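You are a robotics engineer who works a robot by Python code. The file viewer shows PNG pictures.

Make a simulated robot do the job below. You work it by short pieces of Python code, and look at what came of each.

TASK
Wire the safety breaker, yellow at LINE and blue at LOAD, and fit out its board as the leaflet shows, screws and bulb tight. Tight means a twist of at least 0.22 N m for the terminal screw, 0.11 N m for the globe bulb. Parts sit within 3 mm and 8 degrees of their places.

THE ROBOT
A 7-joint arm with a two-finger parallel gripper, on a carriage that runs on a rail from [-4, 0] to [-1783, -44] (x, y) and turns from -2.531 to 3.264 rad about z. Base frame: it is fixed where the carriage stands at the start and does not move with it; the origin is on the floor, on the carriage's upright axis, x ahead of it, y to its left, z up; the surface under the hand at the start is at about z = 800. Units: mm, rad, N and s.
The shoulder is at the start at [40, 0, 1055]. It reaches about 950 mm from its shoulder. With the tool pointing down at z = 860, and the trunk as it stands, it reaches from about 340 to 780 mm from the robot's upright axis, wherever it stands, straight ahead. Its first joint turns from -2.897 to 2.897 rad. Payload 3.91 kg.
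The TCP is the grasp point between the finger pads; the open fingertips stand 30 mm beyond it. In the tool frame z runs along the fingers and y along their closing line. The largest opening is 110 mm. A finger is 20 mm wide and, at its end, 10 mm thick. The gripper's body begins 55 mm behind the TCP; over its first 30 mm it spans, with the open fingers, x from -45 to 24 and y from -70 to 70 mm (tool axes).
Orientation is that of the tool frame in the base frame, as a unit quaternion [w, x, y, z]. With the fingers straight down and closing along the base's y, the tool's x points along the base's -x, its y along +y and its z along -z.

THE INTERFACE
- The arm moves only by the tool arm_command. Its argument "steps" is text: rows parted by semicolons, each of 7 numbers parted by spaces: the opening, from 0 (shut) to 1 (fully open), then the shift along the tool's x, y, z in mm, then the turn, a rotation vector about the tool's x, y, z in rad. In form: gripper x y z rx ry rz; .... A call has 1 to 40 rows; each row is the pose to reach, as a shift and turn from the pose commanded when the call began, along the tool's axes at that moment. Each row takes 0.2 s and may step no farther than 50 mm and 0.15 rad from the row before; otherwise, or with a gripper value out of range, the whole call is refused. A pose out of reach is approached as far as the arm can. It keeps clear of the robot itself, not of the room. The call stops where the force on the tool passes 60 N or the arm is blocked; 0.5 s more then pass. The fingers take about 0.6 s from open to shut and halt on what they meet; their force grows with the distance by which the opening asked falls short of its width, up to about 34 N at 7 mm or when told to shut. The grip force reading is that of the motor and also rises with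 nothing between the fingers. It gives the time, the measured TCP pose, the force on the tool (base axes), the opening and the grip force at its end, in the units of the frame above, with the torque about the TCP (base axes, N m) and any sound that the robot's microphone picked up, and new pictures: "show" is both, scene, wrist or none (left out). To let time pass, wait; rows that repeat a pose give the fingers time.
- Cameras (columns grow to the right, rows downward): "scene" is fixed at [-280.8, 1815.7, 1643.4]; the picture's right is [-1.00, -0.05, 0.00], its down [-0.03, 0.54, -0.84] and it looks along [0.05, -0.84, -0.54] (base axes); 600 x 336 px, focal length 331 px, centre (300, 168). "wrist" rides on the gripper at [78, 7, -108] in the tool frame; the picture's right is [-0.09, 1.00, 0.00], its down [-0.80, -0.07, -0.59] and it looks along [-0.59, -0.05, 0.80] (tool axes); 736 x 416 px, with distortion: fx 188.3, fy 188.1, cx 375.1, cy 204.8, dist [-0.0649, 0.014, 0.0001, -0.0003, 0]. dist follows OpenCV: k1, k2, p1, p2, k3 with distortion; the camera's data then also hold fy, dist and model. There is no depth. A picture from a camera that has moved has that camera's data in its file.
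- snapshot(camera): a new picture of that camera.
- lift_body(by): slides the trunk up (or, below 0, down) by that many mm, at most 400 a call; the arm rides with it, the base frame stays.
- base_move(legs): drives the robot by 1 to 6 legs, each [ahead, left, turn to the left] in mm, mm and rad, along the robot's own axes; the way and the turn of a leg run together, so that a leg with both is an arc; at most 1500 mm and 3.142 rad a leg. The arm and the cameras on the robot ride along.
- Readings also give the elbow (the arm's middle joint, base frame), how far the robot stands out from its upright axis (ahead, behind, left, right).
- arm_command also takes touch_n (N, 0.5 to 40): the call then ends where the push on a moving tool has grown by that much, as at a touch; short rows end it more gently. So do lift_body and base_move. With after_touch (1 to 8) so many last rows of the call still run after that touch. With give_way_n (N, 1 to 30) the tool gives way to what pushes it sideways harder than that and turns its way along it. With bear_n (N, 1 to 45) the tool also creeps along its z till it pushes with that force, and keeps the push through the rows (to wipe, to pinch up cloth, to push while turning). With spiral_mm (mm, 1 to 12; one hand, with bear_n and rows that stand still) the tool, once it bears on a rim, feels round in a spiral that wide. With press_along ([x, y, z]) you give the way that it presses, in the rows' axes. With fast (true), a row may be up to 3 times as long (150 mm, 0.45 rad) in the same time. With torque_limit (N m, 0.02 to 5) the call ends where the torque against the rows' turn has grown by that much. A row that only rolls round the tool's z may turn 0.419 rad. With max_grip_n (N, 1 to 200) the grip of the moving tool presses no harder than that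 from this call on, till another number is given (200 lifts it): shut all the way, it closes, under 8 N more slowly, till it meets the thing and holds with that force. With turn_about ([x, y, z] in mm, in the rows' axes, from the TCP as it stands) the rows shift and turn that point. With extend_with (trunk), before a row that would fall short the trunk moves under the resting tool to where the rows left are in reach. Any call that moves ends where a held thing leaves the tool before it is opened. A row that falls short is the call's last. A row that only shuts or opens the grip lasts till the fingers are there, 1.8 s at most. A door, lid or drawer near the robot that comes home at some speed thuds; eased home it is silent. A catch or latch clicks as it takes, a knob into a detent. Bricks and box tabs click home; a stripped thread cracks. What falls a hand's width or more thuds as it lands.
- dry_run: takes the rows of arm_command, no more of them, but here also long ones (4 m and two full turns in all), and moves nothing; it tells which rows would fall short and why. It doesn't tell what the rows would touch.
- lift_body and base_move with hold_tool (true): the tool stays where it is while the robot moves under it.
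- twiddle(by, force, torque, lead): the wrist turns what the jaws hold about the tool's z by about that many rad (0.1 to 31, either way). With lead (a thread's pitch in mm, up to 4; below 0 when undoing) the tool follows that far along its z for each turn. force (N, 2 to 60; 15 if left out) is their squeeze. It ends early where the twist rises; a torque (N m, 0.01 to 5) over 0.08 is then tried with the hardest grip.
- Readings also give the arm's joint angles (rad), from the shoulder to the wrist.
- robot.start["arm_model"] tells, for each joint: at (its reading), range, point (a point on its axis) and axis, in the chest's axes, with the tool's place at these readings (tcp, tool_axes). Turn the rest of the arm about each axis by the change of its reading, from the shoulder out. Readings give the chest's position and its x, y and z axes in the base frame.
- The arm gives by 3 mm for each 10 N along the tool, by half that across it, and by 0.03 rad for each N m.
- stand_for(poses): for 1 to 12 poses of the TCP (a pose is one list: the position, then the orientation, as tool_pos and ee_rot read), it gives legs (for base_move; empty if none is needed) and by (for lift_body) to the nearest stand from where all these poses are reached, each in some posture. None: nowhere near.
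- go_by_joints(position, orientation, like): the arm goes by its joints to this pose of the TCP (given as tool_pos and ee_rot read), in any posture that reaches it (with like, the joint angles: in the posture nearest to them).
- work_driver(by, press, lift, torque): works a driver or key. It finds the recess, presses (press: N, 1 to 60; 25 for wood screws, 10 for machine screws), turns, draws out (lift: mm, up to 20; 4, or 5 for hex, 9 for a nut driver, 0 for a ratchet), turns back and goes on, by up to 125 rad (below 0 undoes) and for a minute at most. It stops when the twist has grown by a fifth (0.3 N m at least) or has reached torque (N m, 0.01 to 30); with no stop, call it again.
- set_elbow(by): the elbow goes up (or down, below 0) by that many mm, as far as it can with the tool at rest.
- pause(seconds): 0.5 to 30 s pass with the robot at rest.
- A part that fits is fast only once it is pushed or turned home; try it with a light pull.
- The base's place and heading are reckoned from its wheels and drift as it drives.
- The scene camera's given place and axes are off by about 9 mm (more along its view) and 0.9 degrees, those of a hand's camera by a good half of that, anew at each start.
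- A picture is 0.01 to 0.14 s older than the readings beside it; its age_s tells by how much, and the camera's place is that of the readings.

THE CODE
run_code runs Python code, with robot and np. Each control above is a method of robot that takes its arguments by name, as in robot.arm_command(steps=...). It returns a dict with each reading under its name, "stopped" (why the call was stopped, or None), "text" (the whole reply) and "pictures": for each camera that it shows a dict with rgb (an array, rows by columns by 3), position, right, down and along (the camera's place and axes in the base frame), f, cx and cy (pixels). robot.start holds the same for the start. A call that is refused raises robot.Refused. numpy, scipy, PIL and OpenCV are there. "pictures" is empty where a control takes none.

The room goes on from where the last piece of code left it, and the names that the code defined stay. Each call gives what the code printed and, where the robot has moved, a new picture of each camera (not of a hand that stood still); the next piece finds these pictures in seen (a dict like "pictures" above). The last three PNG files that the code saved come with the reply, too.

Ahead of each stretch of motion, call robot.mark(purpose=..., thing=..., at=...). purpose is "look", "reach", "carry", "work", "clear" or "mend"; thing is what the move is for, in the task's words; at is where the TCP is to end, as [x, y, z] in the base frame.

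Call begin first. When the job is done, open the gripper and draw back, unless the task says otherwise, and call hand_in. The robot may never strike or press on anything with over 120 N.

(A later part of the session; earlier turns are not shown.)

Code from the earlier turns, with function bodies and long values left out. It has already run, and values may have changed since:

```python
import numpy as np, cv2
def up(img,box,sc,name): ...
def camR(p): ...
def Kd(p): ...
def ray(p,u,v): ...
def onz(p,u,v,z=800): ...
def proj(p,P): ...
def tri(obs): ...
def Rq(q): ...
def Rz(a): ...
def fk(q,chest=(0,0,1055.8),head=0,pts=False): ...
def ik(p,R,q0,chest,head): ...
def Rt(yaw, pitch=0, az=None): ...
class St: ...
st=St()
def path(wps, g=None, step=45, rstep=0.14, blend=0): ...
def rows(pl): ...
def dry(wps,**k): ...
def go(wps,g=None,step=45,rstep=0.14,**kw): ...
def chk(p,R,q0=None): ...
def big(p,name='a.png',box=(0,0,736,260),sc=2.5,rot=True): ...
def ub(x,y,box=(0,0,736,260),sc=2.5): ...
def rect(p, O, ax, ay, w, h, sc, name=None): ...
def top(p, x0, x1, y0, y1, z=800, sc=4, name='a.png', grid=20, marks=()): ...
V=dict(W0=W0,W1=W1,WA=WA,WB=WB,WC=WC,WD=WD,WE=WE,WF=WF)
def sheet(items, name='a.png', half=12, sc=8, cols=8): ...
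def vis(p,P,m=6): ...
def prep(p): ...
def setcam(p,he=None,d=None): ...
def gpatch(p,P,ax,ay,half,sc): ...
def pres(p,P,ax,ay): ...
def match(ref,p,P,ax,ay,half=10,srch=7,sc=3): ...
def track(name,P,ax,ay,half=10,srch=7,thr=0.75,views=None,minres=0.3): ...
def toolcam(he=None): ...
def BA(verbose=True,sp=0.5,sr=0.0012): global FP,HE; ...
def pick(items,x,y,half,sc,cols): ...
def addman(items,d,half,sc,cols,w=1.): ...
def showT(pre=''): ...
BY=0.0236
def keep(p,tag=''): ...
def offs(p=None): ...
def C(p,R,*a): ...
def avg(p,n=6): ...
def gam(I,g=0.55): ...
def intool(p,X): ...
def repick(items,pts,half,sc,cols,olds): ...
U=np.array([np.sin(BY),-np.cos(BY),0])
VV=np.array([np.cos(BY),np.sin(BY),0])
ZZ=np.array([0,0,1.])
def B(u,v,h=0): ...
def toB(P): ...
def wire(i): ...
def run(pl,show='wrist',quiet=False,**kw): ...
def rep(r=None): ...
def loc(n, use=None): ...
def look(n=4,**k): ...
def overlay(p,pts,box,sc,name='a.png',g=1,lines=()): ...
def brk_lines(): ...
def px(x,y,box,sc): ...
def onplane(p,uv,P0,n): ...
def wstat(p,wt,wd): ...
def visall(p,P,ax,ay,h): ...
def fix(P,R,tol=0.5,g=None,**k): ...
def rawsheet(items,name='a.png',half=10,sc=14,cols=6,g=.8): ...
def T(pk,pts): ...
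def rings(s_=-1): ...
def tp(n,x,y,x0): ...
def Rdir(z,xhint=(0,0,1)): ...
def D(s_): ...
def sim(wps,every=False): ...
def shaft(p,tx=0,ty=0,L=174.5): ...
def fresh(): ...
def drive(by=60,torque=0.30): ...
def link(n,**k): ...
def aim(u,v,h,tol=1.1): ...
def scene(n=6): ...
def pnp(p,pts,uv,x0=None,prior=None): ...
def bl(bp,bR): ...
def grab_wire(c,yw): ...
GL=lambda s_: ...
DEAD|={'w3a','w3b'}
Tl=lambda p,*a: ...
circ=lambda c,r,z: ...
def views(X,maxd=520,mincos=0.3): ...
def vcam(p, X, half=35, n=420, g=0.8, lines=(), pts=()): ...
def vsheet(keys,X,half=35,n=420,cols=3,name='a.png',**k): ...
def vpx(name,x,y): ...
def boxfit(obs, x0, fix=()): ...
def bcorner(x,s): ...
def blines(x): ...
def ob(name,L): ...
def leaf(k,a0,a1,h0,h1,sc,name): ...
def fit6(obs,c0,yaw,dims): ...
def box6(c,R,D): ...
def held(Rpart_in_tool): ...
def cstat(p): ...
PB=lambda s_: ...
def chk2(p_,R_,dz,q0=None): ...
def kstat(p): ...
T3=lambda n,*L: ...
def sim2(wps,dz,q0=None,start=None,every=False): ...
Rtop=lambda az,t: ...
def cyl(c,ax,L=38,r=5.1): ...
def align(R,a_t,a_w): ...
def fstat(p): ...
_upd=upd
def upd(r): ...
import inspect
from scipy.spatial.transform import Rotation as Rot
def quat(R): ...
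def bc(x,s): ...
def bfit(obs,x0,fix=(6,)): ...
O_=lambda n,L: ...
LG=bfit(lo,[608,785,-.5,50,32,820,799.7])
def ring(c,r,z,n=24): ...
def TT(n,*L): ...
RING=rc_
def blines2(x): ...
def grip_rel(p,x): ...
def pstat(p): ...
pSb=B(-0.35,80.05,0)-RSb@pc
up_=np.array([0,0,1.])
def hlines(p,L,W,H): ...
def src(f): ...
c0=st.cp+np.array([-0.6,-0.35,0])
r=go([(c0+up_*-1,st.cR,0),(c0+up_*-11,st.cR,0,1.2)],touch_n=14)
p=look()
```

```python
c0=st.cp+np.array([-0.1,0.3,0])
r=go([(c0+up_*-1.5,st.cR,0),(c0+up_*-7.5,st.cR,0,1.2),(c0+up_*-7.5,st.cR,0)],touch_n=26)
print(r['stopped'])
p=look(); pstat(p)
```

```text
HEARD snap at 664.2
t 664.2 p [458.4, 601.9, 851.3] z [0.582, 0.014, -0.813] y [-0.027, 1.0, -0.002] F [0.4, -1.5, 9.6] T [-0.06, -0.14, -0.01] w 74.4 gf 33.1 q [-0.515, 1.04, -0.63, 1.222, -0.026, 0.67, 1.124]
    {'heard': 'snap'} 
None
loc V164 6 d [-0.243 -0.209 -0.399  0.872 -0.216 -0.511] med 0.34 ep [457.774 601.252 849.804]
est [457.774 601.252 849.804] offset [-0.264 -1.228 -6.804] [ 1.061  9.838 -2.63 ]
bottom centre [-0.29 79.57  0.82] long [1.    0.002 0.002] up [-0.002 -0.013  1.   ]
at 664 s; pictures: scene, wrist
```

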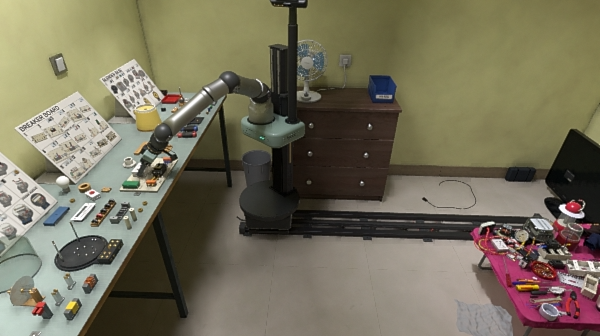

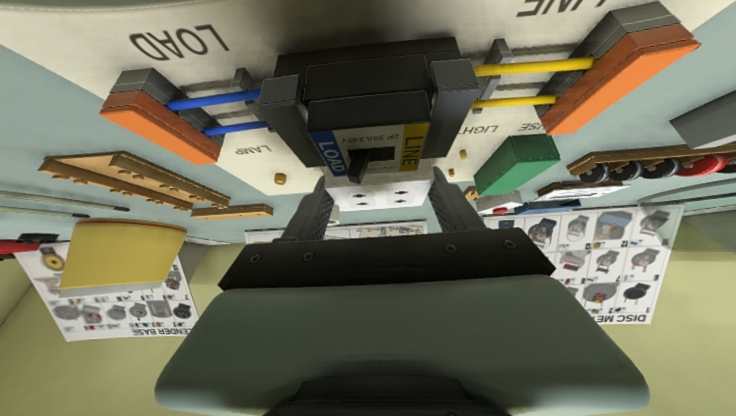

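```python
def boxpts(x0,x1,y0,y1,z0,z1,s=5):
    g=lambda a,b: np.linspace(a,b,max(2,int(np.ceil((b-a)/s))+1))
    X,Y,Z=np.meshgrid(g(x0,x1),g(y0,y1),g(z0,z1),indexing='ij')
    m=(X==x0)|(X==x1)|(Y==y0)|(Y==y1)|(Z==z0)|(Z==z1)
    return np.c_[X[m],Y[m],Z[m]]
def sph(c,r,n=400):
    i=np.arange(n)+.5; ph=np.arccos(1-2*i/n); th=np.pi*(1+5**.5)*i
    return np.array(c)+r*np.c_[np.cos(th)*np.sin(ph),np.sin(th)*np.sin(ph),np.cos(ph)]
def cylpts(r,z0,z1):
    a=np.linspace(0,2*np.pi,36,endpoint=False); return np.array([[r*np.cos(t),r*np.sin(t),z] for t in a for z in np.arange(z0,z1+.1,6)])
HB={'body':np.r_[boxpts(-24,24,-70,70,-70,-55),boxpts(-26,26,-78,78,-128,-70)],'block':boxpts(-45,-24,-22,22,-125,-55),
    'cam':np.r_[boxpts(60,112,-18,32,-142,-92,8),boxpts(24,60,-15,15,-138,-118,8)],'wrist':np.r_[cylpts(42,-205,-128),sph([0,0,-205],44)]}
def hand(w):
    h=dict(HB); f=[]
    for s in (-1,1):
        for (th,z0,z1) in [(10,12,30),(17,-25,12),(22,-55,-25)]:
            a,b=sorted([s*w/2,s*(w/2+th)]); f.append(boxpts(-10,10,a,b,z0,z1,4))
    h['fing']=np.vstack(f); return h
def sdbox(P,c,yaw,L,W,z0,z1):
    q=(P-np.array([c[0],c[1],(z0+z1)/2]))@Rz(yaw); d=np.abs(q)-np.array([L/2,W/2,(z1-z0)/2])
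    return np.linalg.norm(np.maximum(d,0),axis=1)+np.minimum(d.max(1),0)
def sdcyl(P,c,r,z0,z1):
    d=np.c_[np.hypot(P[:,0]-c[0],P[:,1]-c[1])-r,np.abs(P[:,2]-(z0+z1)/2)-(z1-z0)/2]
    return np.linalg.norm(np.maximum(d,0),axis=1)+np.minimum(d.max(1),0)
YU=BY-np.pi/2
def sdleaf(P):
    a=np.array([729,698,799.7]); e=np.array([16,-418,0.]); e/=np.linalg.norm(e); nh=np.array([-e[1],e[0],0]); upv=nh*np.sin(np.radians(32))+ZZ*np.cos(np.radians(32)); n=np.cross(e,upv)
    q=np.c_[(P-a)@e-209,(P-a)@upv-150,(P-a)@n]; d=np.abs(q)-np.array([209,150,1.5]); return np.linalg.norm(np.maximum(d,0),axis=1)+np.minimum(d.max(1),0)
def sdleaf2(P):
    a=np.array([729,819,799.7]); e=np.array([0,1.,0]); upv=np.array([np.sin(np.radians(32)),0,np.cos(np.radians(32))]); n=np.cross(e,upv)
    q=np.c_[(P-a)@e-209,(P-a)@upv-150,(P-a)@n]; d=np.abs(q)-np.array([209,150,1.5]); return np.linalg.norm(np.maximum(d,0),axis=1)+np.minimum(d.max(1),0)
OB={'table':lambda P:sdbox(P,(590,500),BY,490,2000,760,799.7),
 'board':lambda P:sdbox(P,B(0,47),YU,262,168,799,811.65),
 'breaker':lambda P:sdbox(P,B(0,0),YU,68,33,811,853),'lever':lambda P:sdbox(P,B(0,0),YU,26,12,850,865),
 'clipY':lambda P:sdbox(P,B(-115,0),YU,22,46,811,836),'clipB':lambda P:sdbox(P,B(115,0),YU,22,46,811,836),
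 'green':lambda P:sdbox(P,B(-108,80),YU,29.4,62,811,833),'socket':lambda P:sdbox(P,B(0,80),YU,74.4,54.4,811,839.6),
 'fstand':lambda P:sdbox(P,(579,730),0,35,25,799,811),'ring':lambda P:sdcyl(P,RING,22.2,799,821),
 'dial':lambda P:sdbox(P,(583,875),0,44,92,799,815),'wheels':lambda P:sdbox(P,(510,885),0,28,148,799,826),
 'nut':lambda P:sdcyl(P,(669,812),8,799,813),'holder':lambda P:np.minimum(sdcyl(P,(578,526.5),28,799,809.5),sdcyl(P,(578,526.5),18,799,833.5)),
 'leaf':sdleaf,'leaf2':sdleaf2,'post':lambda P:np.minimum(sdcyl(P,(420,880),8,799,865),sdcyl(P,(420,845),8,799,865))}
def clear(p,R,w,extra=None,skip=(),n=5,quiet=False):
    h=hand(w); 
    if extra is not None: h['held']=extra
    out=[]
    for k,P in h.items():
        Pw=P@R.T+p
        for o,f in OB.items():
            if (k,o) in skip or o in skip: continue
            out.append((round(float(f(Pw).min()),1),k,o))
    out.sort()
    if not quiet: print(out[:n])
    return out
SH=np.array([25.2+2,31.1,0])
azL=LG[2]+np.pi/2; dL=np.array([np.cos(azL),np.sin(azL),0])
for t in [58,60,62,64,66]:
  for dd,zt in [(-2,814.5)]:
    R=Rtop(azL,np.radians(t)); tip=np.array([LG[0],LG[1],zt])+dd*dL; p_=tip-30*R[:,2]; wv=p_-205*R[:,2]
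    print(t,dd,'wrist',wv.round(0),'hd %.1f'%np.hypot(*(wv-np.array([25.2,31.1,0]))[:2]),end=' '); clear(p_,R,64)
top(V['V153'],380,620,740,960,z=800,sc=4,name='c.png')
```

```text
58 -2 wrist [505. 602. 939.] hd 746.0 [(6.3, 'fing', 'table'), (7.7, 'fing', 'ring'), (9.6, 'body', 'green'), (14.9, 'block', 'board'), (21.7, 'block', 'table')]
60 -2 wrist [503. 599. 932.] hd 741.9 [(6.1, 'fing', 'table'), (6.4, 'body', 'green'), (7.7, 'fing', 'ring'), (12.6, 'block', 'board'), (17.8, 'block', 'socket')]
62 -2 wrist [501. 595. 925.] hd 738.0 [(3.3, 'body', 'green'), (6.0, 'fing', 'table'), (7.8, 'fing', 'ring'), (10.1, 'block', 'board'), (13.1, 'block', 'socket')]
64 -2 wrist [499. 592. 918.] hd 734.3 [(1.5, 'body', 'green'), (5.8, 'fing', 'table'), (7.5, 'block', 'board'), (7.8, 'fing', 'ring'), (9.7, 'block', 'socket')]
66 -2 wrist [497. 589. 910.] hd 730.9 [(-1.7, 'body', 'green'), (4.8, 'block', 'board'), (5.7, 'fing', 'table'), (7.9, 'fing', 'ring'), (8.0, 'wrist', 'socket')]
at 664 s; pictures: c.png
```

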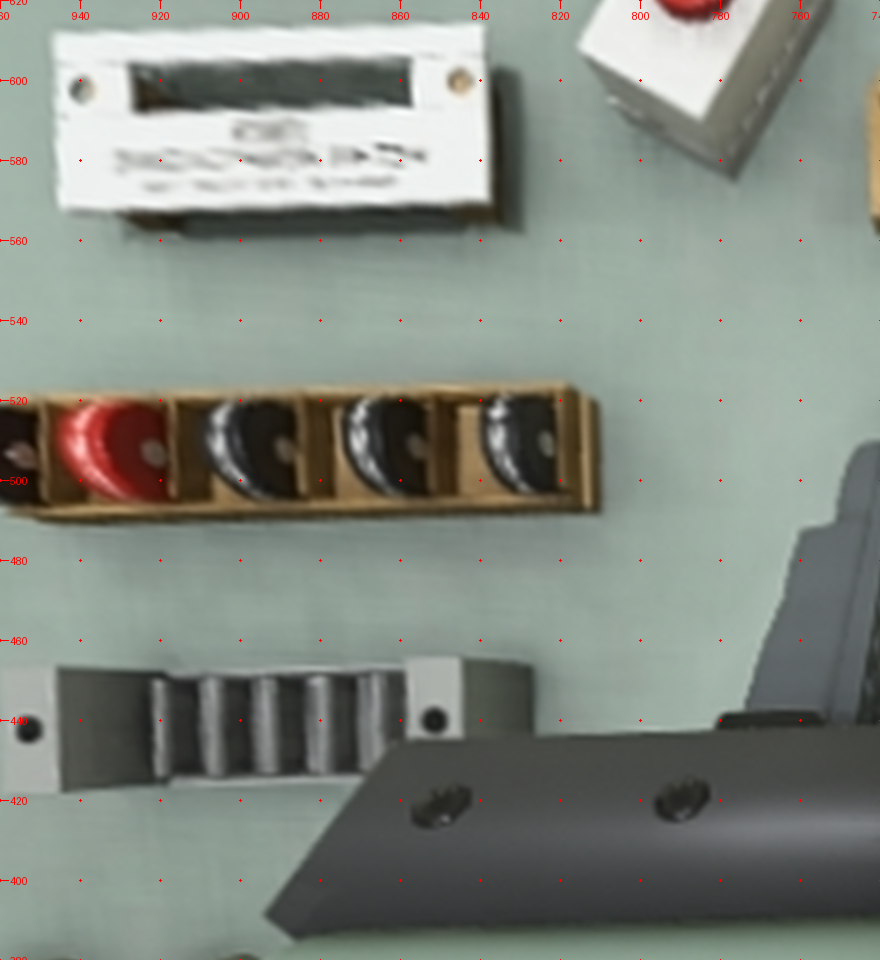

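```python
tL=np.radians(59.5); ddL=-6.5; ztL=815.5
def lpose(c,az,t,dd,zt,top_=True):
    R=Rtop(az,t) if top_ else Rt(az,t,az=az); d=np.array([np.cos(az),np.sin(az),0]); p_=np.array([c[0],c[1],zt])+dd*d-30*R[:,2]
    return p_,R,np.hypot(*(p_-205*R[:,2]-np.array([25.2,31.1,0]))[:2])
p_,R,hd=lpose(LG[:2],azL,tL,ddL,ztL); print(p_,hd); clear(p_,R,64)
res=[]
for x in range(560,681,15):
  for y in range(610,711,15):
    for azd in [60,70,80,90]:
        az=np.radians(azd)
        tmin=None
        for t in range(20,46,3):
            if lpose((x,y),az,np.radians(t),3,811)[2]<736: tmin=t;break
        if tmin is None: continue
        p_,R,hd=lpose((x,y),az,tL,ddL,ztL)
        lp_=(boxpts(-26,26,-16,16,0,21)@Rz(az-np.pi/2).T+np.array([x,y,800])-p_)@R
        o=clear(p_,R,64,extra=lp_,skip=[('fing','table'),('held','table')],quiet=True)
        res.append((o[0][0],x,y,azd,tmin,o[0][1:]))
res.sort(reverse=True)
for q in res[:20]: print(q)
print('board')
for t in [25,30,35,40,45]:
    p_,R,hd=lpose(B(-66.2,80)[:2],BY+np.pi/2,np.radians(t),3,811+12); print(t,round(hd),end=' '); clear(p_,R,60)
```

```text
[588.146 749.479 830.726] 738.4741199620144
[(5.8, 'body', 'green'), (7.2, 'fing', 'table'), (9.5, 'fing', 'ring'), (12.1, 'block', 'board'), (17.6, 'block', 'socket')]
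(8.1, 665, 625, 70, 44, ('block', 'holder'))
(6.6, 680, 610, 60, 41, ('block', 'holder'))
(4.6, 635, 670, 60, 44, ('block', 'holder'))
(4.5, 665, 610, 70, 41, ('body', 'holder'))
(4.5, 650, 610, 80, 44, ('body', 'holder'))
(4.5, 620, 610, 90, 41, ('body', 'holder'))
(4.3, 620, 685, 60, 44, ('body', 'socket'))
(3.9, 620, 670, 60, 38, ('block', 'holder'))
(3.3, 620, 670, 70, 44, ('block', 'holder'))
(2.8, 605, 685, 70, 41, ('body', 'socket'))
(1.9, 635, 610, 80, 38, ('block', 'holder'))
(1.8, 680, 625, 60, 44, ('block', 'holder'))
(1.8, 650, 655, 60, 44, ('block', 'holder'))
(1.6, 605, 670, 80, 44, ('block', 'holder'))
(1.6, 605, 670, 70, 38, ('block', 'holder'))
(1.0, 590, 685, 80, 44, ('body', 'socket'))
(0.8, 590, 670, 80, 38, ('body', 'socket'))
(0.4, 575, 670, 90, 41, ('body', 'socket'))
(-0.3, 665, 640, 60, 44, ('block', 'holder'))
(-0.4, 605, 685, 60, 38, ('body', 'socket'))
board
25 705 [(7.1, 'fing', 'board'), (12.3, 'fing', 'socket'), (15.0, 'fing', 'green'), (19.0, 'fing', 'breaker'), (19.1, 'fing', 'table')]
30 691 [(6.3, 'fing', 'board'), (9.9, 'fing', 'socket'), (15.4, 'fing', 'green'), (17.1, 'fing', 'breaker'), (18.3, 'fing', 'table')]
35 678 [(5.6, 'fing', 'board'), (7.3, 'fing', 'socket'), (14.4, 'body', 'lever'), (14.8, 'fing', 'breaker'), (15.9, 'fing', 'green')]
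40 667 [(4.8, 'fing', 'socket'), (4.9, 'fing', 'board'), (8.7, 'body', 'lever'), (12.8, 'fing', 'breaker'), (16.4, 'fing', 'green')]
45 656 [(3.3, 'fing', 'socket'), (4.2, 'body', 'lever'), (4.3, 'fing', 'board'), (11.6, 'fing', 'breaker'), (11.7, 'block', 'socket')]
at 664 s; pictures: none, as the robot has not moved
```

```python
OB['frame']=lambda P:sdbox(P,(440,895),0,32,136,799,826)
res=[]
LP=boxpts(-26,26,-16,16,0,21,8)
for x in range(470,621,15):
  for y in list(range(640,801,15)):
    if min(f(np.array([[x,y,805.]]))[0] for k,f in OB.items() if k!='table')<20: continue
    for azd in [20,35,50,60,70,80,90]:
        az=np.radians(azd)
        tmin=None
        for t in range(20,42,3):
            if lpose((x,y),az,np.radians(t),3,811)[2]<737: tmin=t;break
        if tmin is None: continue
        p_,R,hd=lpose((x,y),az,tL,ddL,ztL)
        lp_=(LP@Rz(az-np.pi/2).T+np.array([x,y,800])-p_)@R
        o=clear(p_,R,62,extra=lp_,skip=[('fing','table'),('held','table')],quiet=True)
        res.append((o[0][0],x,y,azd,tmin,o[0][1:],o[1]))
res.sort(reverse=True)
for q in res[:15]: print(q)
```

```text
(6.3, 620, 685, 50, 41, ('body', 'socket'), (7.6, 'block', 'socket'))
(4.3, 620, 685, 60, 41, ('body', 'socket'), (10.6, 'held', 'fstand'))
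(3.9, 620, 670, 60, 38, ('block', 'holder'), (4.3, 'body', 'socket'))
(3.3, 620, 670, 70, 41, ('block', 'holder'), (7.7, 'body', 'socket'))
(2.8, 605, 685, 70, 41, ('body', 'socket'), (7.9, 'block', 'holder'))
(2.6, 620, 670, 50, 38, ('body', 'socket'), (7.4, 'block', 'socket'))
(1.6, 605, 670, 70, 38, ('block', 'holder'), (2.5, 'body', 'socket'))
(1.4, 620, 655, 50, 35, ('body', 'socket'), (9.0, 'block', 'socket'))
(0.8, 620, 640, 50, 32, ('block', 'holder'), (1.2, 'body', 'socket'))
(0.8, 590, 670, 80, 38, ('body', 'socket'), (1.3, 'block', 'holder'))
(0.6, 500, 775, 70, 41, ('block', 'socket'), (1.3, 'block', 'green'))
(0.6, 485, 775, 80, 41, ('block', 'socket'), (0.7, 'fing', 'green'))
(0.4, 575, 670, 90, 41, ('body', 'socket'), (1.4, 'block', 'holder'))
(-0.4, 605, 685, 60, 38, ('body', 'socket'), (5.6, 'held', 'fstand'))
(-0.6, 515, 760, 50, 41, ('fing', 'green'), (-0.2, 'block', 'green'))
at 664 s; pictures: none, as the robot has not moved
```

```python
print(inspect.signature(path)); pl=path([(st.cp+up_*10,st.cR,0.5)]); print(pl[0] if len(pl) else pl)
def pclear(wps,extra=None,skip=(),w=None,start=None,n=4):
    from scipy.spatial.transform import Slerp
    prev=start or (st.cp,st.cR); 
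    for wp in wps:
        p1,R1,g=wp[:3]; sl=Slerp([0,1],Rot.from_matrix([prev[1],R1])); best={}
        m=max(2,int(np.linalg.norm(p1-prev[0])/12)+1,int(Rot.from_matrix(prev[1].T@R1).magnitude()/0.1)+1)
        hd=0
        for s in np.linspace(0,1,m+1)[1:]:
            pp=prev[0]+(p1-prev[0])*s; RR=sl(s).as_matrix()
            hd=max(hd,np.linalg.norm(pp-205*RR[:,2]-SHO))
            for d,k,o in clear(pp,RR,w if w is not None else g*110,extra,skip,quiet=True)[:6]:
                best[(k,o)]=min(best.get((k,o),1e9),d)
        print(np.round(p1,0),'wrist %.1f'%hd,sorted([(d,)+k for k,d in best.items()])[:n]); prev=(p1,R1)
SHO=np.array([25.2,31.1,995.])
tL=np.radians(59.5); ddL=-7.5; ztL=816.0
pL,RL,hd=lpose(LG[:2],azL,tL,ddL,ztL)
p0=st.cp+np.array([0.2,0.6,6.0]); R0_=st.cR
W1=[(p0,R0_,0,4),(p0,R0_,0.77),(p0+np.array([-4,0,30]),R0_,0.77,15)]
W2=[(np.array([470,630,915.]),Rt(-0.7,0.62,az=0.42),0.7),(np.array([525,685,905.]),Rt(-1.55,0.82,az=0.9),0.62),
    (pL+up_*48-20*dL,Rt(azL-np.pi+0.1,tL-0.03,az=azL),0.59),(pL+up_*24-7*dL,RL,0.59,15)]
W3=[(pL,RL,0.59,8)]
sim(W1+W2+W3); pclear(W1[1:]+W2+W3); dry(W1+W2+W3)
cS=(604,668); azD=np.radians(67)
for t in [50,52,54]:
    p_,R,hd=lpose(cS,azD,np.radians(t),-9,817.5); print(t,end=' '); clear(p_,R,62)
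for t in [32,35]:
    p_,R,hd=lpose(cS,azD,np.radians(t),3,811); print(t,hd,end=' '); clear(p_,R,62)
```

```text
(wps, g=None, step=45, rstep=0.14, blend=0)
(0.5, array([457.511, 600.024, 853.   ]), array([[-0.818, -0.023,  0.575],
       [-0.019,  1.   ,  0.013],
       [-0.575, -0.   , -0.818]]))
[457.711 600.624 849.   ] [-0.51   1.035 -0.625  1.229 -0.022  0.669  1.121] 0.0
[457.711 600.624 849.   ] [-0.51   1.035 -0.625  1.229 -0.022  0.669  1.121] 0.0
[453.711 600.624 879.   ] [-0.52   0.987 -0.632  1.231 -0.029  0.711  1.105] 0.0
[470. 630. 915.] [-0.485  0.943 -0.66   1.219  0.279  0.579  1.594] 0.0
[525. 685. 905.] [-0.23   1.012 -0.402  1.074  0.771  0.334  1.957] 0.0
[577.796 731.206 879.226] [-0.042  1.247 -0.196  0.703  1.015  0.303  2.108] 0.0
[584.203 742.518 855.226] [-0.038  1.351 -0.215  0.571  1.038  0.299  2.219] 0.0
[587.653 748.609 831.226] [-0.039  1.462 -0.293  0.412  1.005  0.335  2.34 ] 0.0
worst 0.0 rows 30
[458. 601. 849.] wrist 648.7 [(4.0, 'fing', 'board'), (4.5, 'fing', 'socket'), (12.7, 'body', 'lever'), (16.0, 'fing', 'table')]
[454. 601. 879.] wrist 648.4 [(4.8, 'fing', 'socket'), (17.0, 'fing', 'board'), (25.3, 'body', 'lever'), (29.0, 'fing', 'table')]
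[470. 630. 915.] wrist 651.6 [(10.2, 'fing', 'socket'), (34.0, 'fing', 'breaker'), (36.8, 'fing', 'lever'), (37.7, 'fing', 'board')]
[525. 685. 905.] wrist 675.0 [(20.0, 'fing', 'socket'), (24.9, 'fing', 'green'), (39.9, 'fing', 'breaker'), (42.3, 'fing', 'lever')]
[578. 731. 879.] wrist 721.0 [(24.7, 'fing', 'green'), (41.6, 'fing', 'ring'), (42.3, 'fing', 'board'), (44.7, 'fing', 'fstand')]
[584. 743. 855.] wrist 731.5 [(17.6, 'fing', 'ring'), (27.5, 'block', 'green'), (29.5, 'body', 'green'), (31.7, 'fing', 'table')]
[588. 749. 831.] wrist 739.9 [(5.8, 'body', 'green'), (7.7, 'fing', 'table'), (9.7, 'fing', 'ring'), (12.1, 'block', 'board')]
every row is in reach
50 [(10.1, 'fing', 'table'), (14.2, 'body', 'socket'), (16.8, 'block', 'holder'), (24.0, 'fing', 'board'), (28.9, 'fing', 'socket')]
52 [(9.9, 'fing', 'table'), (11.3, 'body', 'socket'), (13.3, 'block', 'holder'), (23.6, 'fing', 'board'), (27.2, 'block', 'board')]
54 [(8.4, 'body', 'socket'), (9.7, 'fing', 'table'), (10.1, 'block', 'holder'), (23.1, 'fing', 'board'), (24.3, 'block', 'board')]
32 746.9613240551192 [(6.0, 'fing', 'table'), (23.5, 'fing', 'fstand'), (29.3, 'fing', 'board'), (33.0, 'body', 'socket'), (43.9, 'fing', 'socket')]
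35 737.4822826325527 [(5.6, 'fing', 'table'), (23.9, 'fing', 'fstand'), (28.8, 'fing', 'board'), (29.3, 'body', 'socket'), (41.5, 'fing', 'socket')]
at 664 s; pictures: scene, wrist
```

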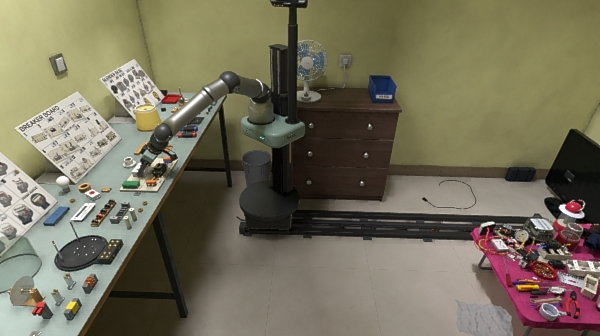

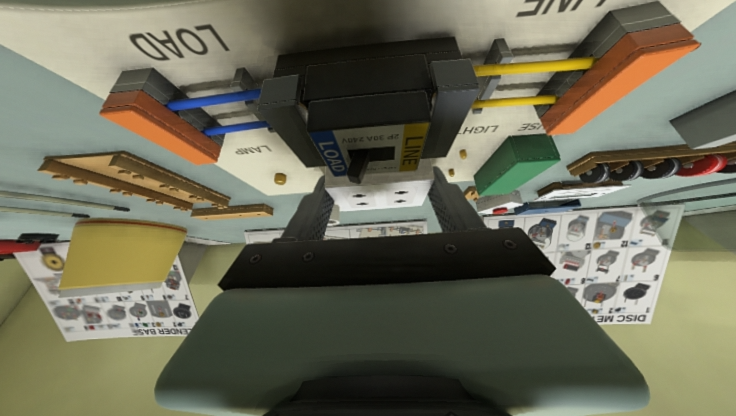

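```python
robot.mark(purpose='clear',thing='socket',at=[float(x) for x in W1[-1][0]])
r=go(W1,show='none')
robot.mark(purpose='reach',thing='pilot light',at=[float(x) for x in pL])
r=go(W2)
for k in ['spinR','spinL','tSOCK']:
    DEAD.add(k) if isinstance(DEAD,set) else DEAD.append(k)
p=look()
overlay(p,[],(220,60,540,270),4.5,'a.png',lines=blines2(LG))
print(intool(p,np.array([LG[0],LG[1],ztL])))
```

```text
t 666.1 p [455.7, 602.9, 881.8] z [0.571, 0.01, -0.821] y [-0.025, 1.0, -0.006] F [0.1, -0.6, 0.4] T [-0.04, 0.01, -0.01] w 85.4 gf 0.0 q [-0.513, 0.99, -0.627, 1.211, -0.028, 0.728, 1.096]
t 670.5 p [584.6, 744.8, 856.2] z [0.422, 0.751, -0.508] y [0.871, -0.491, -0.002] F [-0.2, -0.5, -0.3] T [-0.02, 0.01, 0.01] w 65.2 gf 0.0 q [-0.044, 1.37, -0.25, 0.529, 1.023, 0.325, 2.271]
loc V165 6 d [-0.247 -0.434 -0.34   0.232  0.322 -0.507] med 0.2 ep [585.085 744.586 856.431]
est [585.085 744.586 856.431] offset [-0.882 -2.069 -1.205] [ 0.451 -1.97  -2.684]
[-15.419   0.415  53.381]
at 670 s; pictures: scene, wrist, a.png
```

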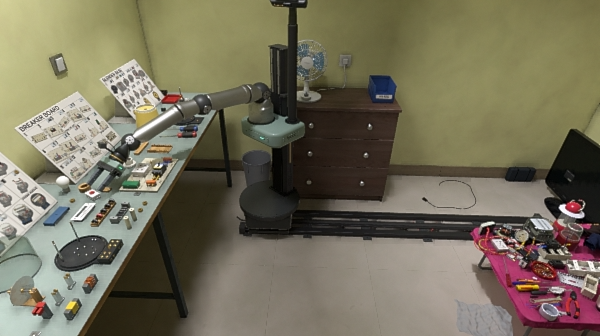

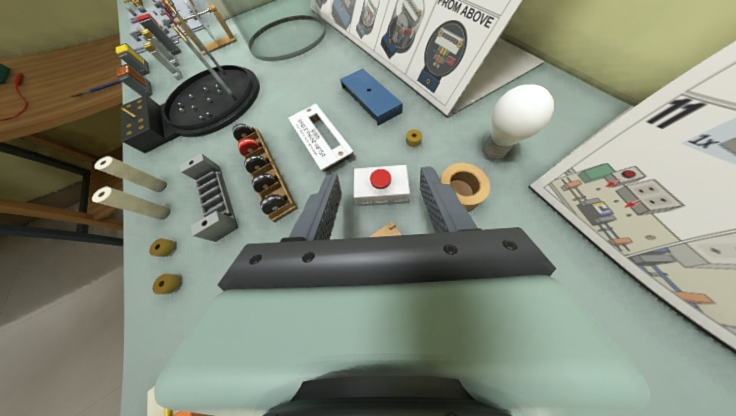

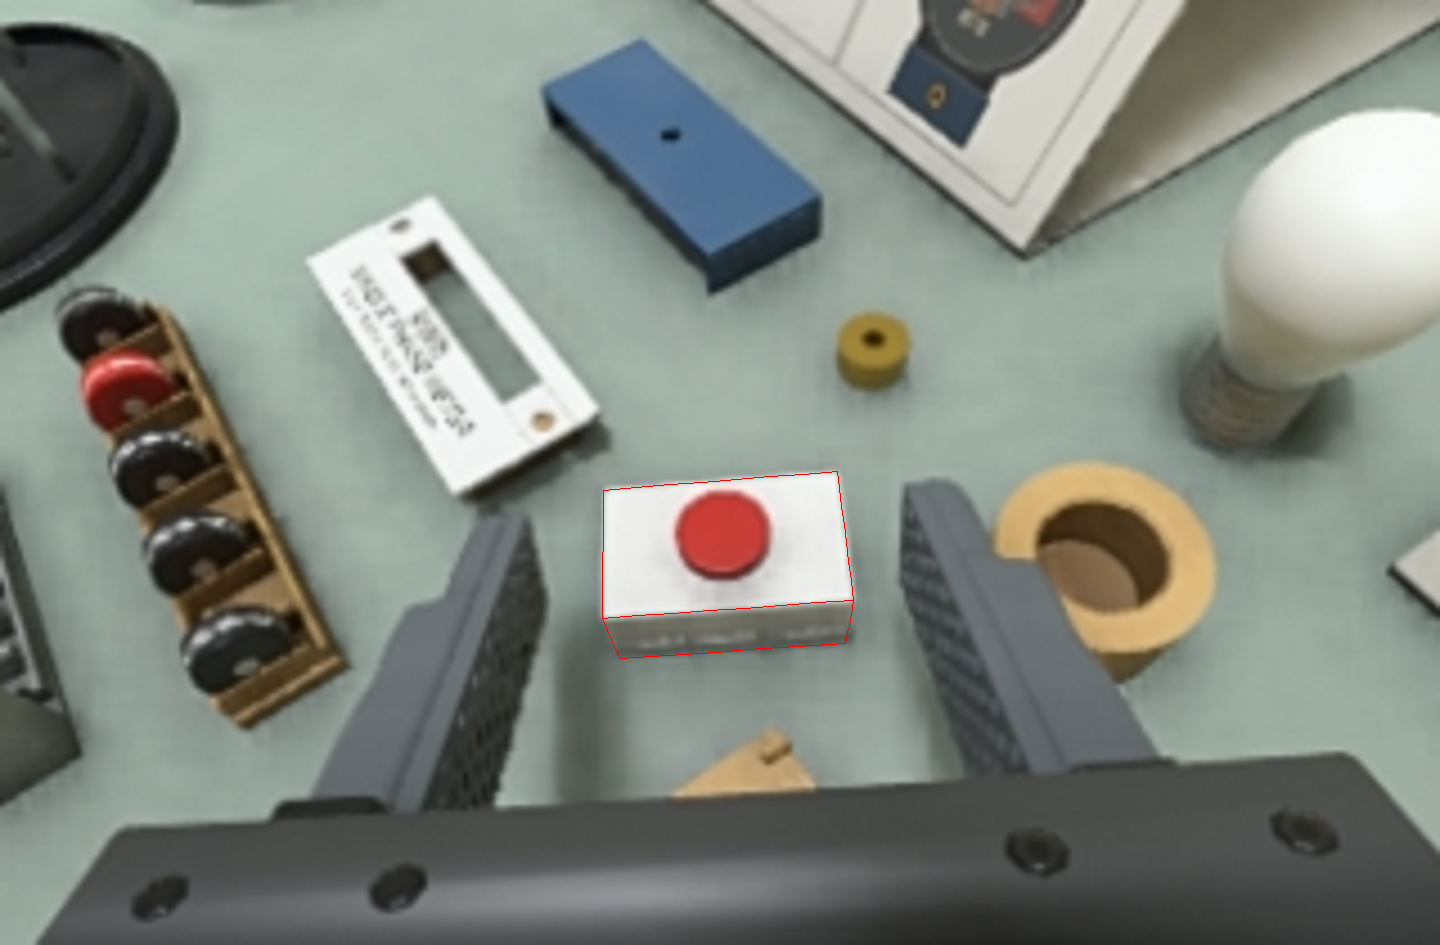

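```python
r=go([C(pL,RL,0.59,7)],touch_n=4)
p=look(); print(intool(p,np.array([LG[0],LG[1],ztL])), 'tip',p['ep']+30*p['eR'][:,2]-np.array([LG[0],LG[1],0]))
overlay(p,[],(220,60,540,270),4.5,'a.png',lines=blines2(LG))
```

```text
t 671.9 p [587.4, 748.4, 831.0] z [0.422, 0.75, -0.509] y [0.872, -0.49, 0.001] F [-0.3, 0.0, 0.0] T [0.01, 0.01, -0.03] w 65.2 gf 0.0 q [-0.038, 1.461, -0.286, 0.415, 1.004, 0.337, 2.334]
loc V166 3 d [-0.452 -0.296 -0.717  0.253  0.54  -0.431] med 0.23 ep [586.953 748.533 830.341]
est [586.953 748.533 830.341] offset [-0.182 -1.993 -0.32 ] [ 1.539 -3.819 -5.318]
[ 4.844  0.676 36.356] tip [ -4.483  -6.584 815.067]
at 672 s; pictures: scene, wrist, a.png
```

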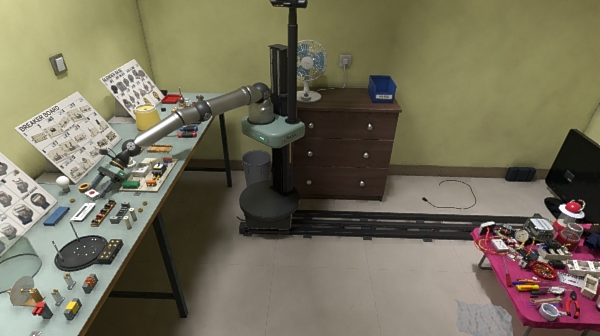

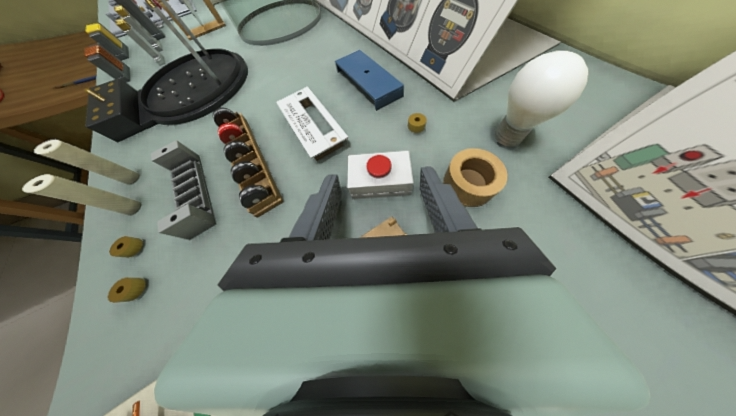

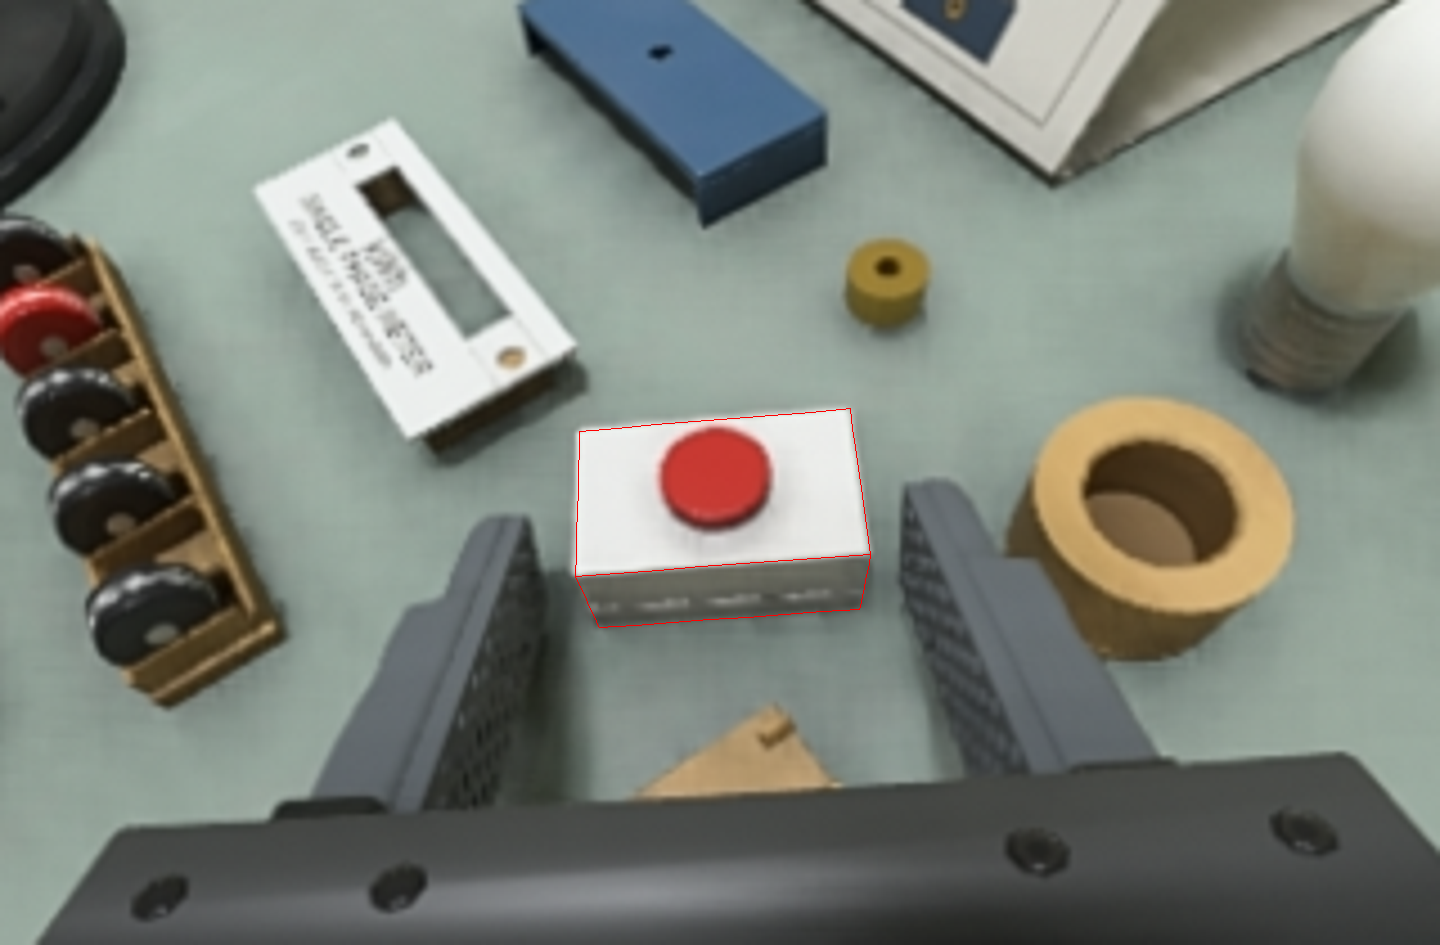

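```python
r=go([(st.cp,st.cR,0)],max_grip_n=14)
p=look(); pc,pR=grip_rel(p,LG); pc[1]=0
pR=align(pR,np.array([1.,0,0]),np.array([0,1.,0])); 
cS=np.array([603,666.]); azD=np.radians(67); tD=np.radians(53)
RD=Rtop(azD,tD)
LB=np.array([[a*25.7,b*15.8,0] for a in(-1,1) for b in(-1,1)])@pR.T+pc
pD=np.r_[cS,799.7]-RD@pc; pD[2]+=799.7-(LB@RD.T+pD)[:,2].min()
print(pD,(LB@RD.T+pD).round(1))
HL=boxpts(-25.7,25.7,-15.8,15.8,0,21.4,6)@pR.T+pc
W=[(st.cp+up_*20-2*dL,st.cR,0,10),(pD+np.array([0,18,22]),Rtop(azD-0.03,tD+0.02),0),C(pD+up_*6,RD,0,12)]
pclear(W+[(pD,RD,0)],extra=HL,w=52,skip=[('held','table')]); sim(W)
```

```text
t 673.1 p [587.4, 748.5, 831.3] z [0.422, 0.75, -0.509] y [0.872, -0.49, 0.001] F [0.2, 0.1, -0.1] T [-0.02, 0.02, 0.0] w 51.5 gf 12.9 q [-0.038, 1.463, -0.288, 0.412, 1.004, 0.339, 2.337]
    {'mean force': [0.15, 0.04, -0.11]} 
loc V167 3 d [-0.397 -0.32  -0.601  0.221  0.473 -0.432] med 0.22 ep [586.975 748.566 830.713]
est [586.975 748.566 830.713] offset [-0.205 -2.026 -0.692] [ 1.442 -3.495 -5.25 ]
in tool [-9.54  0.68 44.81] long [-0.001  1.    -0.003]
[591.26  638.342 836.045] [[573.2 661.6 803.2]
 [585.5 690.5 799.7]
 [620.5 641.5 803.2]
 [632.8 670.4 799.7]]
[586. 745. 850.] wrist 735.9 [(14.1, 'body', 'green'), (15.8, 'held', 'fstand'), (16.5, 'fing', 'table'), (18.7, 'block', 'board')]
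[591. 656. 858.] wrist 727.7 [(9.6, 'held', 'fstand'), (11.2, 'held', 'ring'), (17.4, 'fing', 'fstand'), (17.8, 'fing', 'ring')]
[591. 636. 841.] wrist 683.5 [(15.2, 'block', 'holder'), (15.3, 'body', 'socket'), (15.6, 'fing', 'table'), (16.2, 'held', 'fstand')]
[591. 638. 836.] wrist 679.5 [(10.3, 'fing', 'table'), (10.4, 'body', 'socket'), (12.5, 'block', 'holder'), (25.8, 'held', 'fstand')]
[585.785 744.8   850.021] [-0.039  1.374 -0.23   0.538  1.026  0.303  2.248] 0.0
[591.26  656.342 858.045] [0.17  1.115 0.092 0.997 1.078 0.289 1.784] 0.0
[591.055 636.316 841.353] [0.235 1.109 0.168 1.063 1.094 0.276 1.67 ] 0.0
worst 0.0 rows 8
at 673 s; pictures: scene, wrist
```

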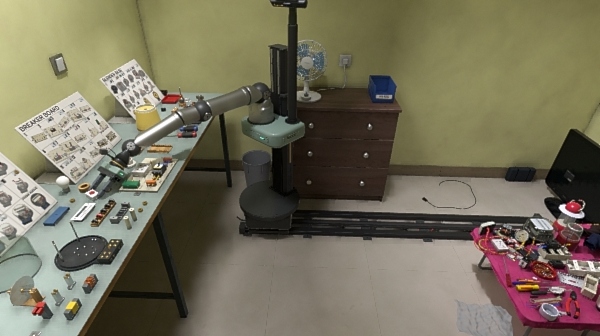

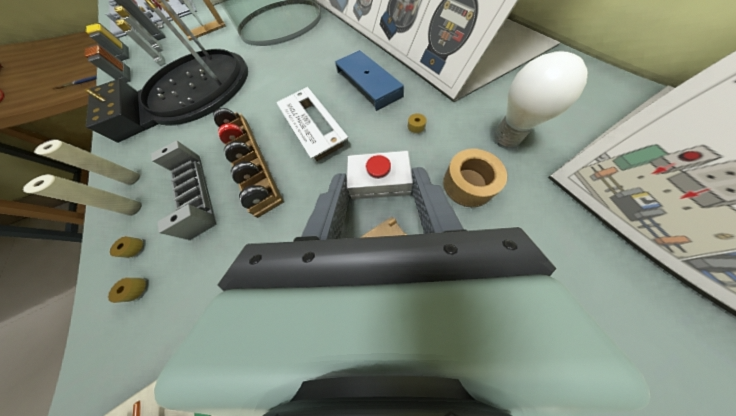

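```python
robot.mark(purpose='carry',thing='pilot light',at=[float(x) for x in pD])
W[0]=(st.cp+up_*23-2*dL,st.cR,0,8); W[1]=(W[1][0]+up_*3,W[1][1],0,25)
r=go(W)
p=look()
overlay(p,[],(260,100,500,250),6,'a.png',lines=hlines(p,LG[3],LG[4],21.4))
print((LB@p['eR'].T+p['ep']).round(1))
```

```text
t 675.6 p [591.8, 639.0, 841.9] z [0.311, 0.734, -0.603] y [0.922, -0.388, 0.004] F [0.0, -0.3, -0.5] T [-0.04, -0.01, 0.02] w 51.5 gf 12.4 q [0.206, 1.112, 0.115, 1.042, 1.11, 0.309, 1.691]
loc V168 15 d [ 0.195 -0.856 -0.356 -0.402  0.212 -0.212] med 0.25 ep [591.65  637.921 842.667]
est [591.65  637.921 842.667] offset [-0.594 -1.604 -1.313] [ 4.952 -1.259 -8.233]
[[573.6 661.  809.7]
 [585.8 689.9 806.1]
 [621.  641.1 809.9]
 [633.2 670.  806.3]]
at 676 s; pictures: scene, wrist, a.png
```

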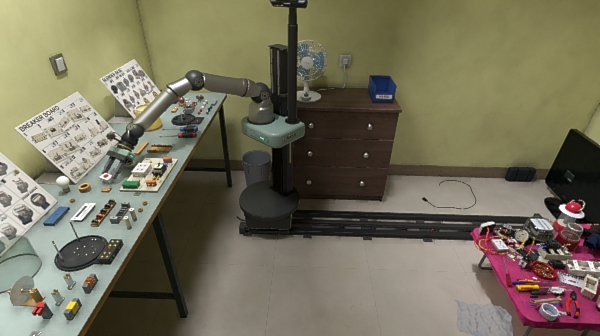

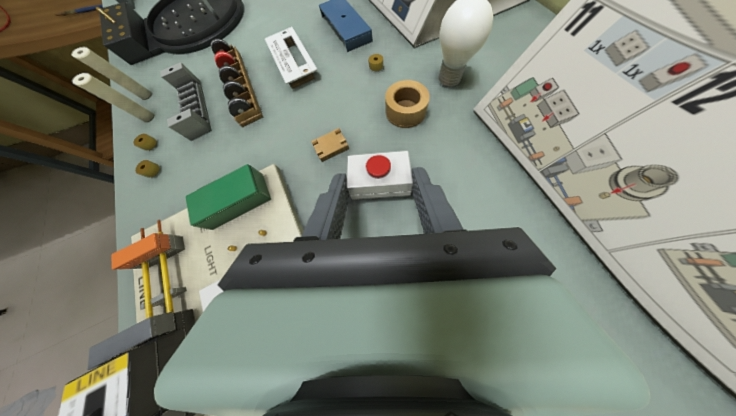

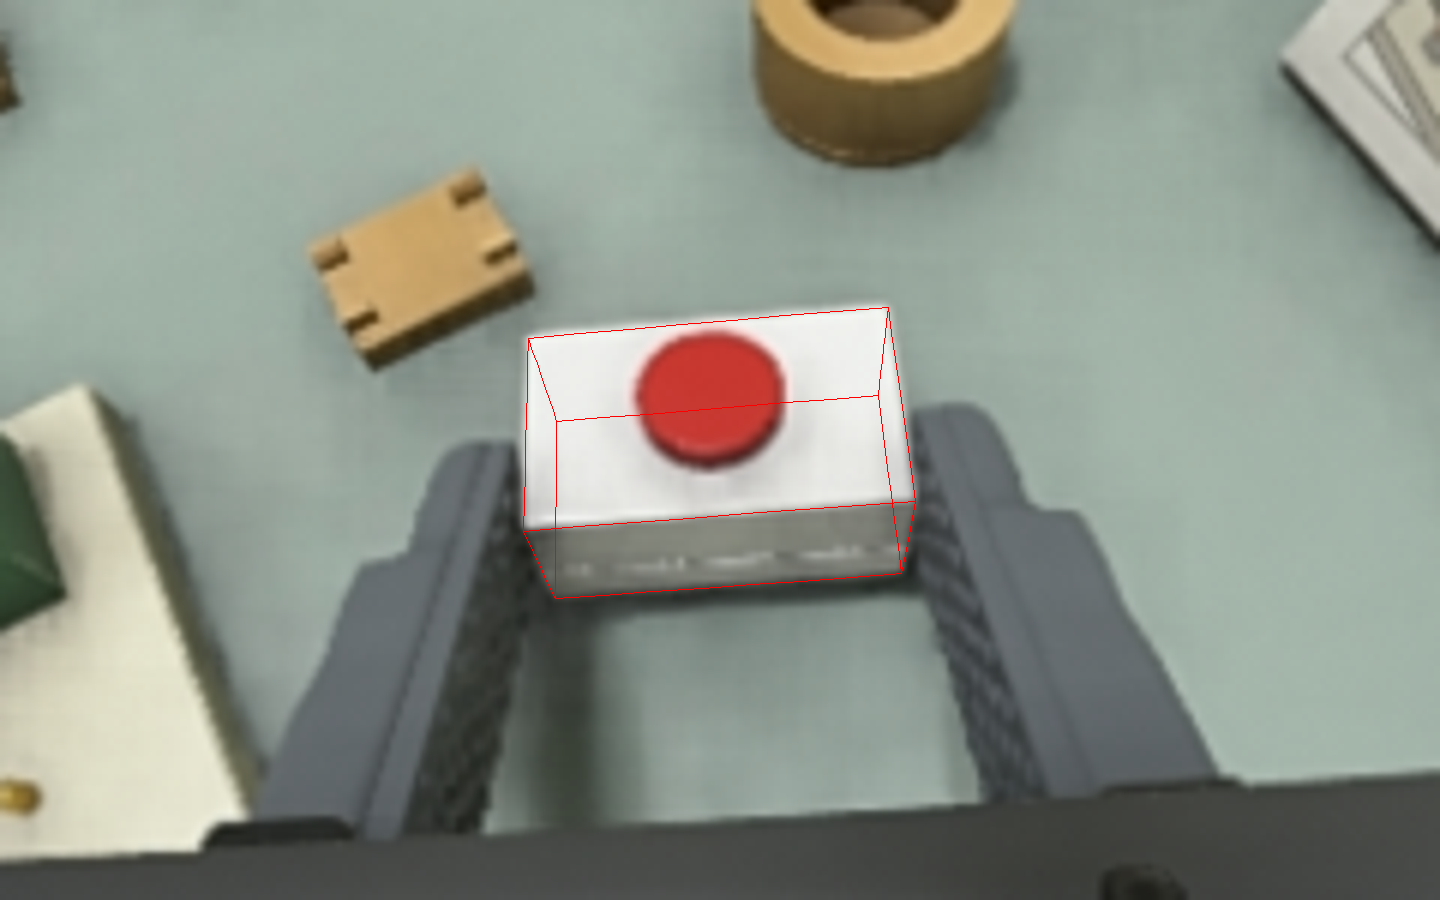

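```python
r=go([(st.cp-up_*5,st.cR,0,5),(st.cp-up_*10.5,st.cR,0,1.5)],touch_n=5,show='none')
print(r['stopped'])
r=go([(st.cp,st.cR,0.57)])
p=look()
LG2=np.array([603.4,665.5,azD-np.pi/2,LG[3],LG[4],LG[5],799.7])
overlay(p,[],(260,100,500,250),6,'a.png',lines=blines2(LG2))
```

```text
t 676.9 p [591.8, 637.5, 835.0] z [0.312, 0.738, -0.598] y [0.922, -0.388, 0.003] F [-0.5, -0.8, 3.5] T [0.17, -0.04, 0.06] w 51.8 gf 13.2 q [0.22, 1.129, 0.141, 1.035, 1.122, 0.297, 1.656]
None
t 677.7 p [592.3, 639.5, 830.8] z [0.316, 0.733, -0.603] y [0.919, -0.393, 0.004] F [0.1, 0.2, 0.0] T [-0.05, 0.0, -0.01] w 62.4 gf 0.1 q [0.211, 1.131, 0.129, 1.035, 1.119, 0.293, 1.67]
    {'mean force': [0.03, -0.16, 1.07]} 
loc V169 13 d [-0.123 -0.269  0.389  0.178  0.391  0.547] med 0.2 ep [591.851 638.872 832.215]
est [591.851 638.872 832.215] offset [-0.796 -2.556 -1.362] [ 4.506 -0.439 -3.607]
at 678 s; pictures: scene, wrist, a.png
```

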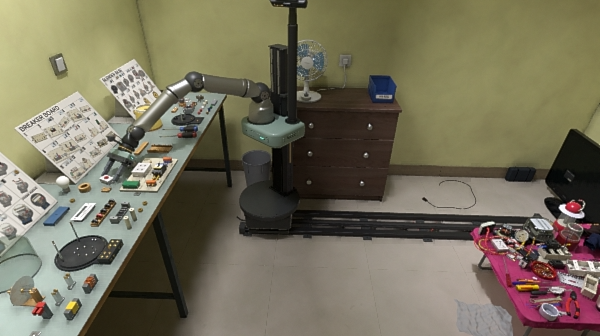

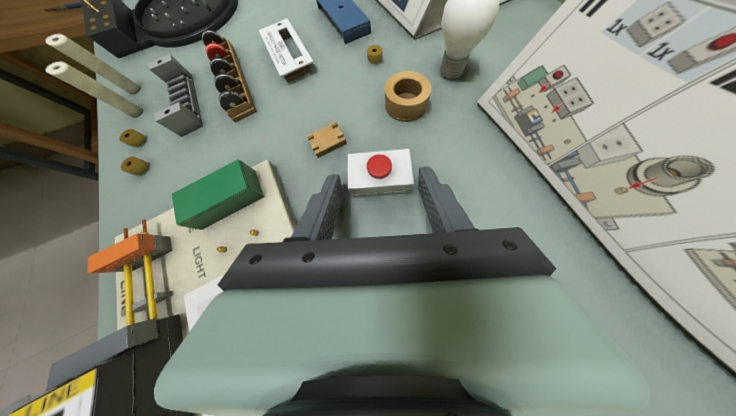

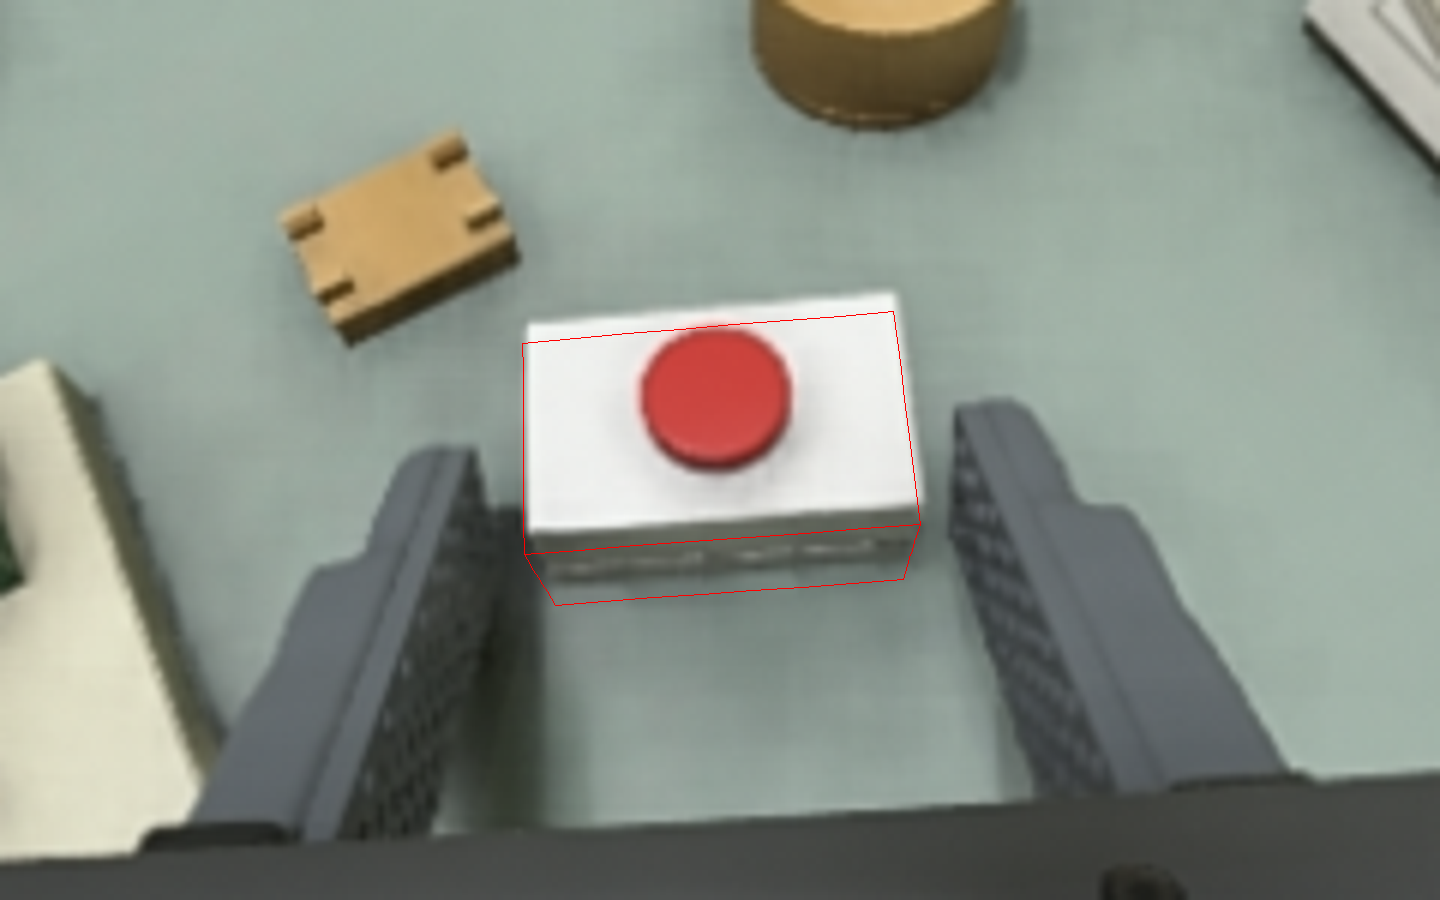

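```python
def OV(p,box,sc,L): return [((p,box[0]+x/sc-0.5+0.5/sc,box[1]+y/sc-0.5+0.5/sc),s) for x,y,s in L]
print(px(0,0,(260,100,500,250),6),px(600,600,(260,100,500,250),6))
bx=(260,100,500,250)
obs=[((p,)+tuple(px(x,y,bx,6)),s) for x,y,s in [(527,324,(-1,1,1)),(896,292,(1,1,1)),(924,504,(1,-1,1)),(528,531,(-1,-1,1))]]
LG2=bfit(obs,LG2,fix=(3,4,5,6))
az2=LG2[2]+np.pi/2
for t in [35,36,37]:
    p2,R2,hd=lpose(LG2[:2],az2,np.radians(t),2.5,811); print(t,hd)
```

```text
(259.5, 99.5) (359.5, 199.5)
c [605.17 668.05] az -23.10 L,W [51.41 31.53] top 821.12 z0 799.70 res [0.12 0.14 0.32 0.2 ]
35 737.8058006844593
36 734.7244526614217
37 731.6841515846048
at 678 s; pictures: none, as the robot has not moved
```

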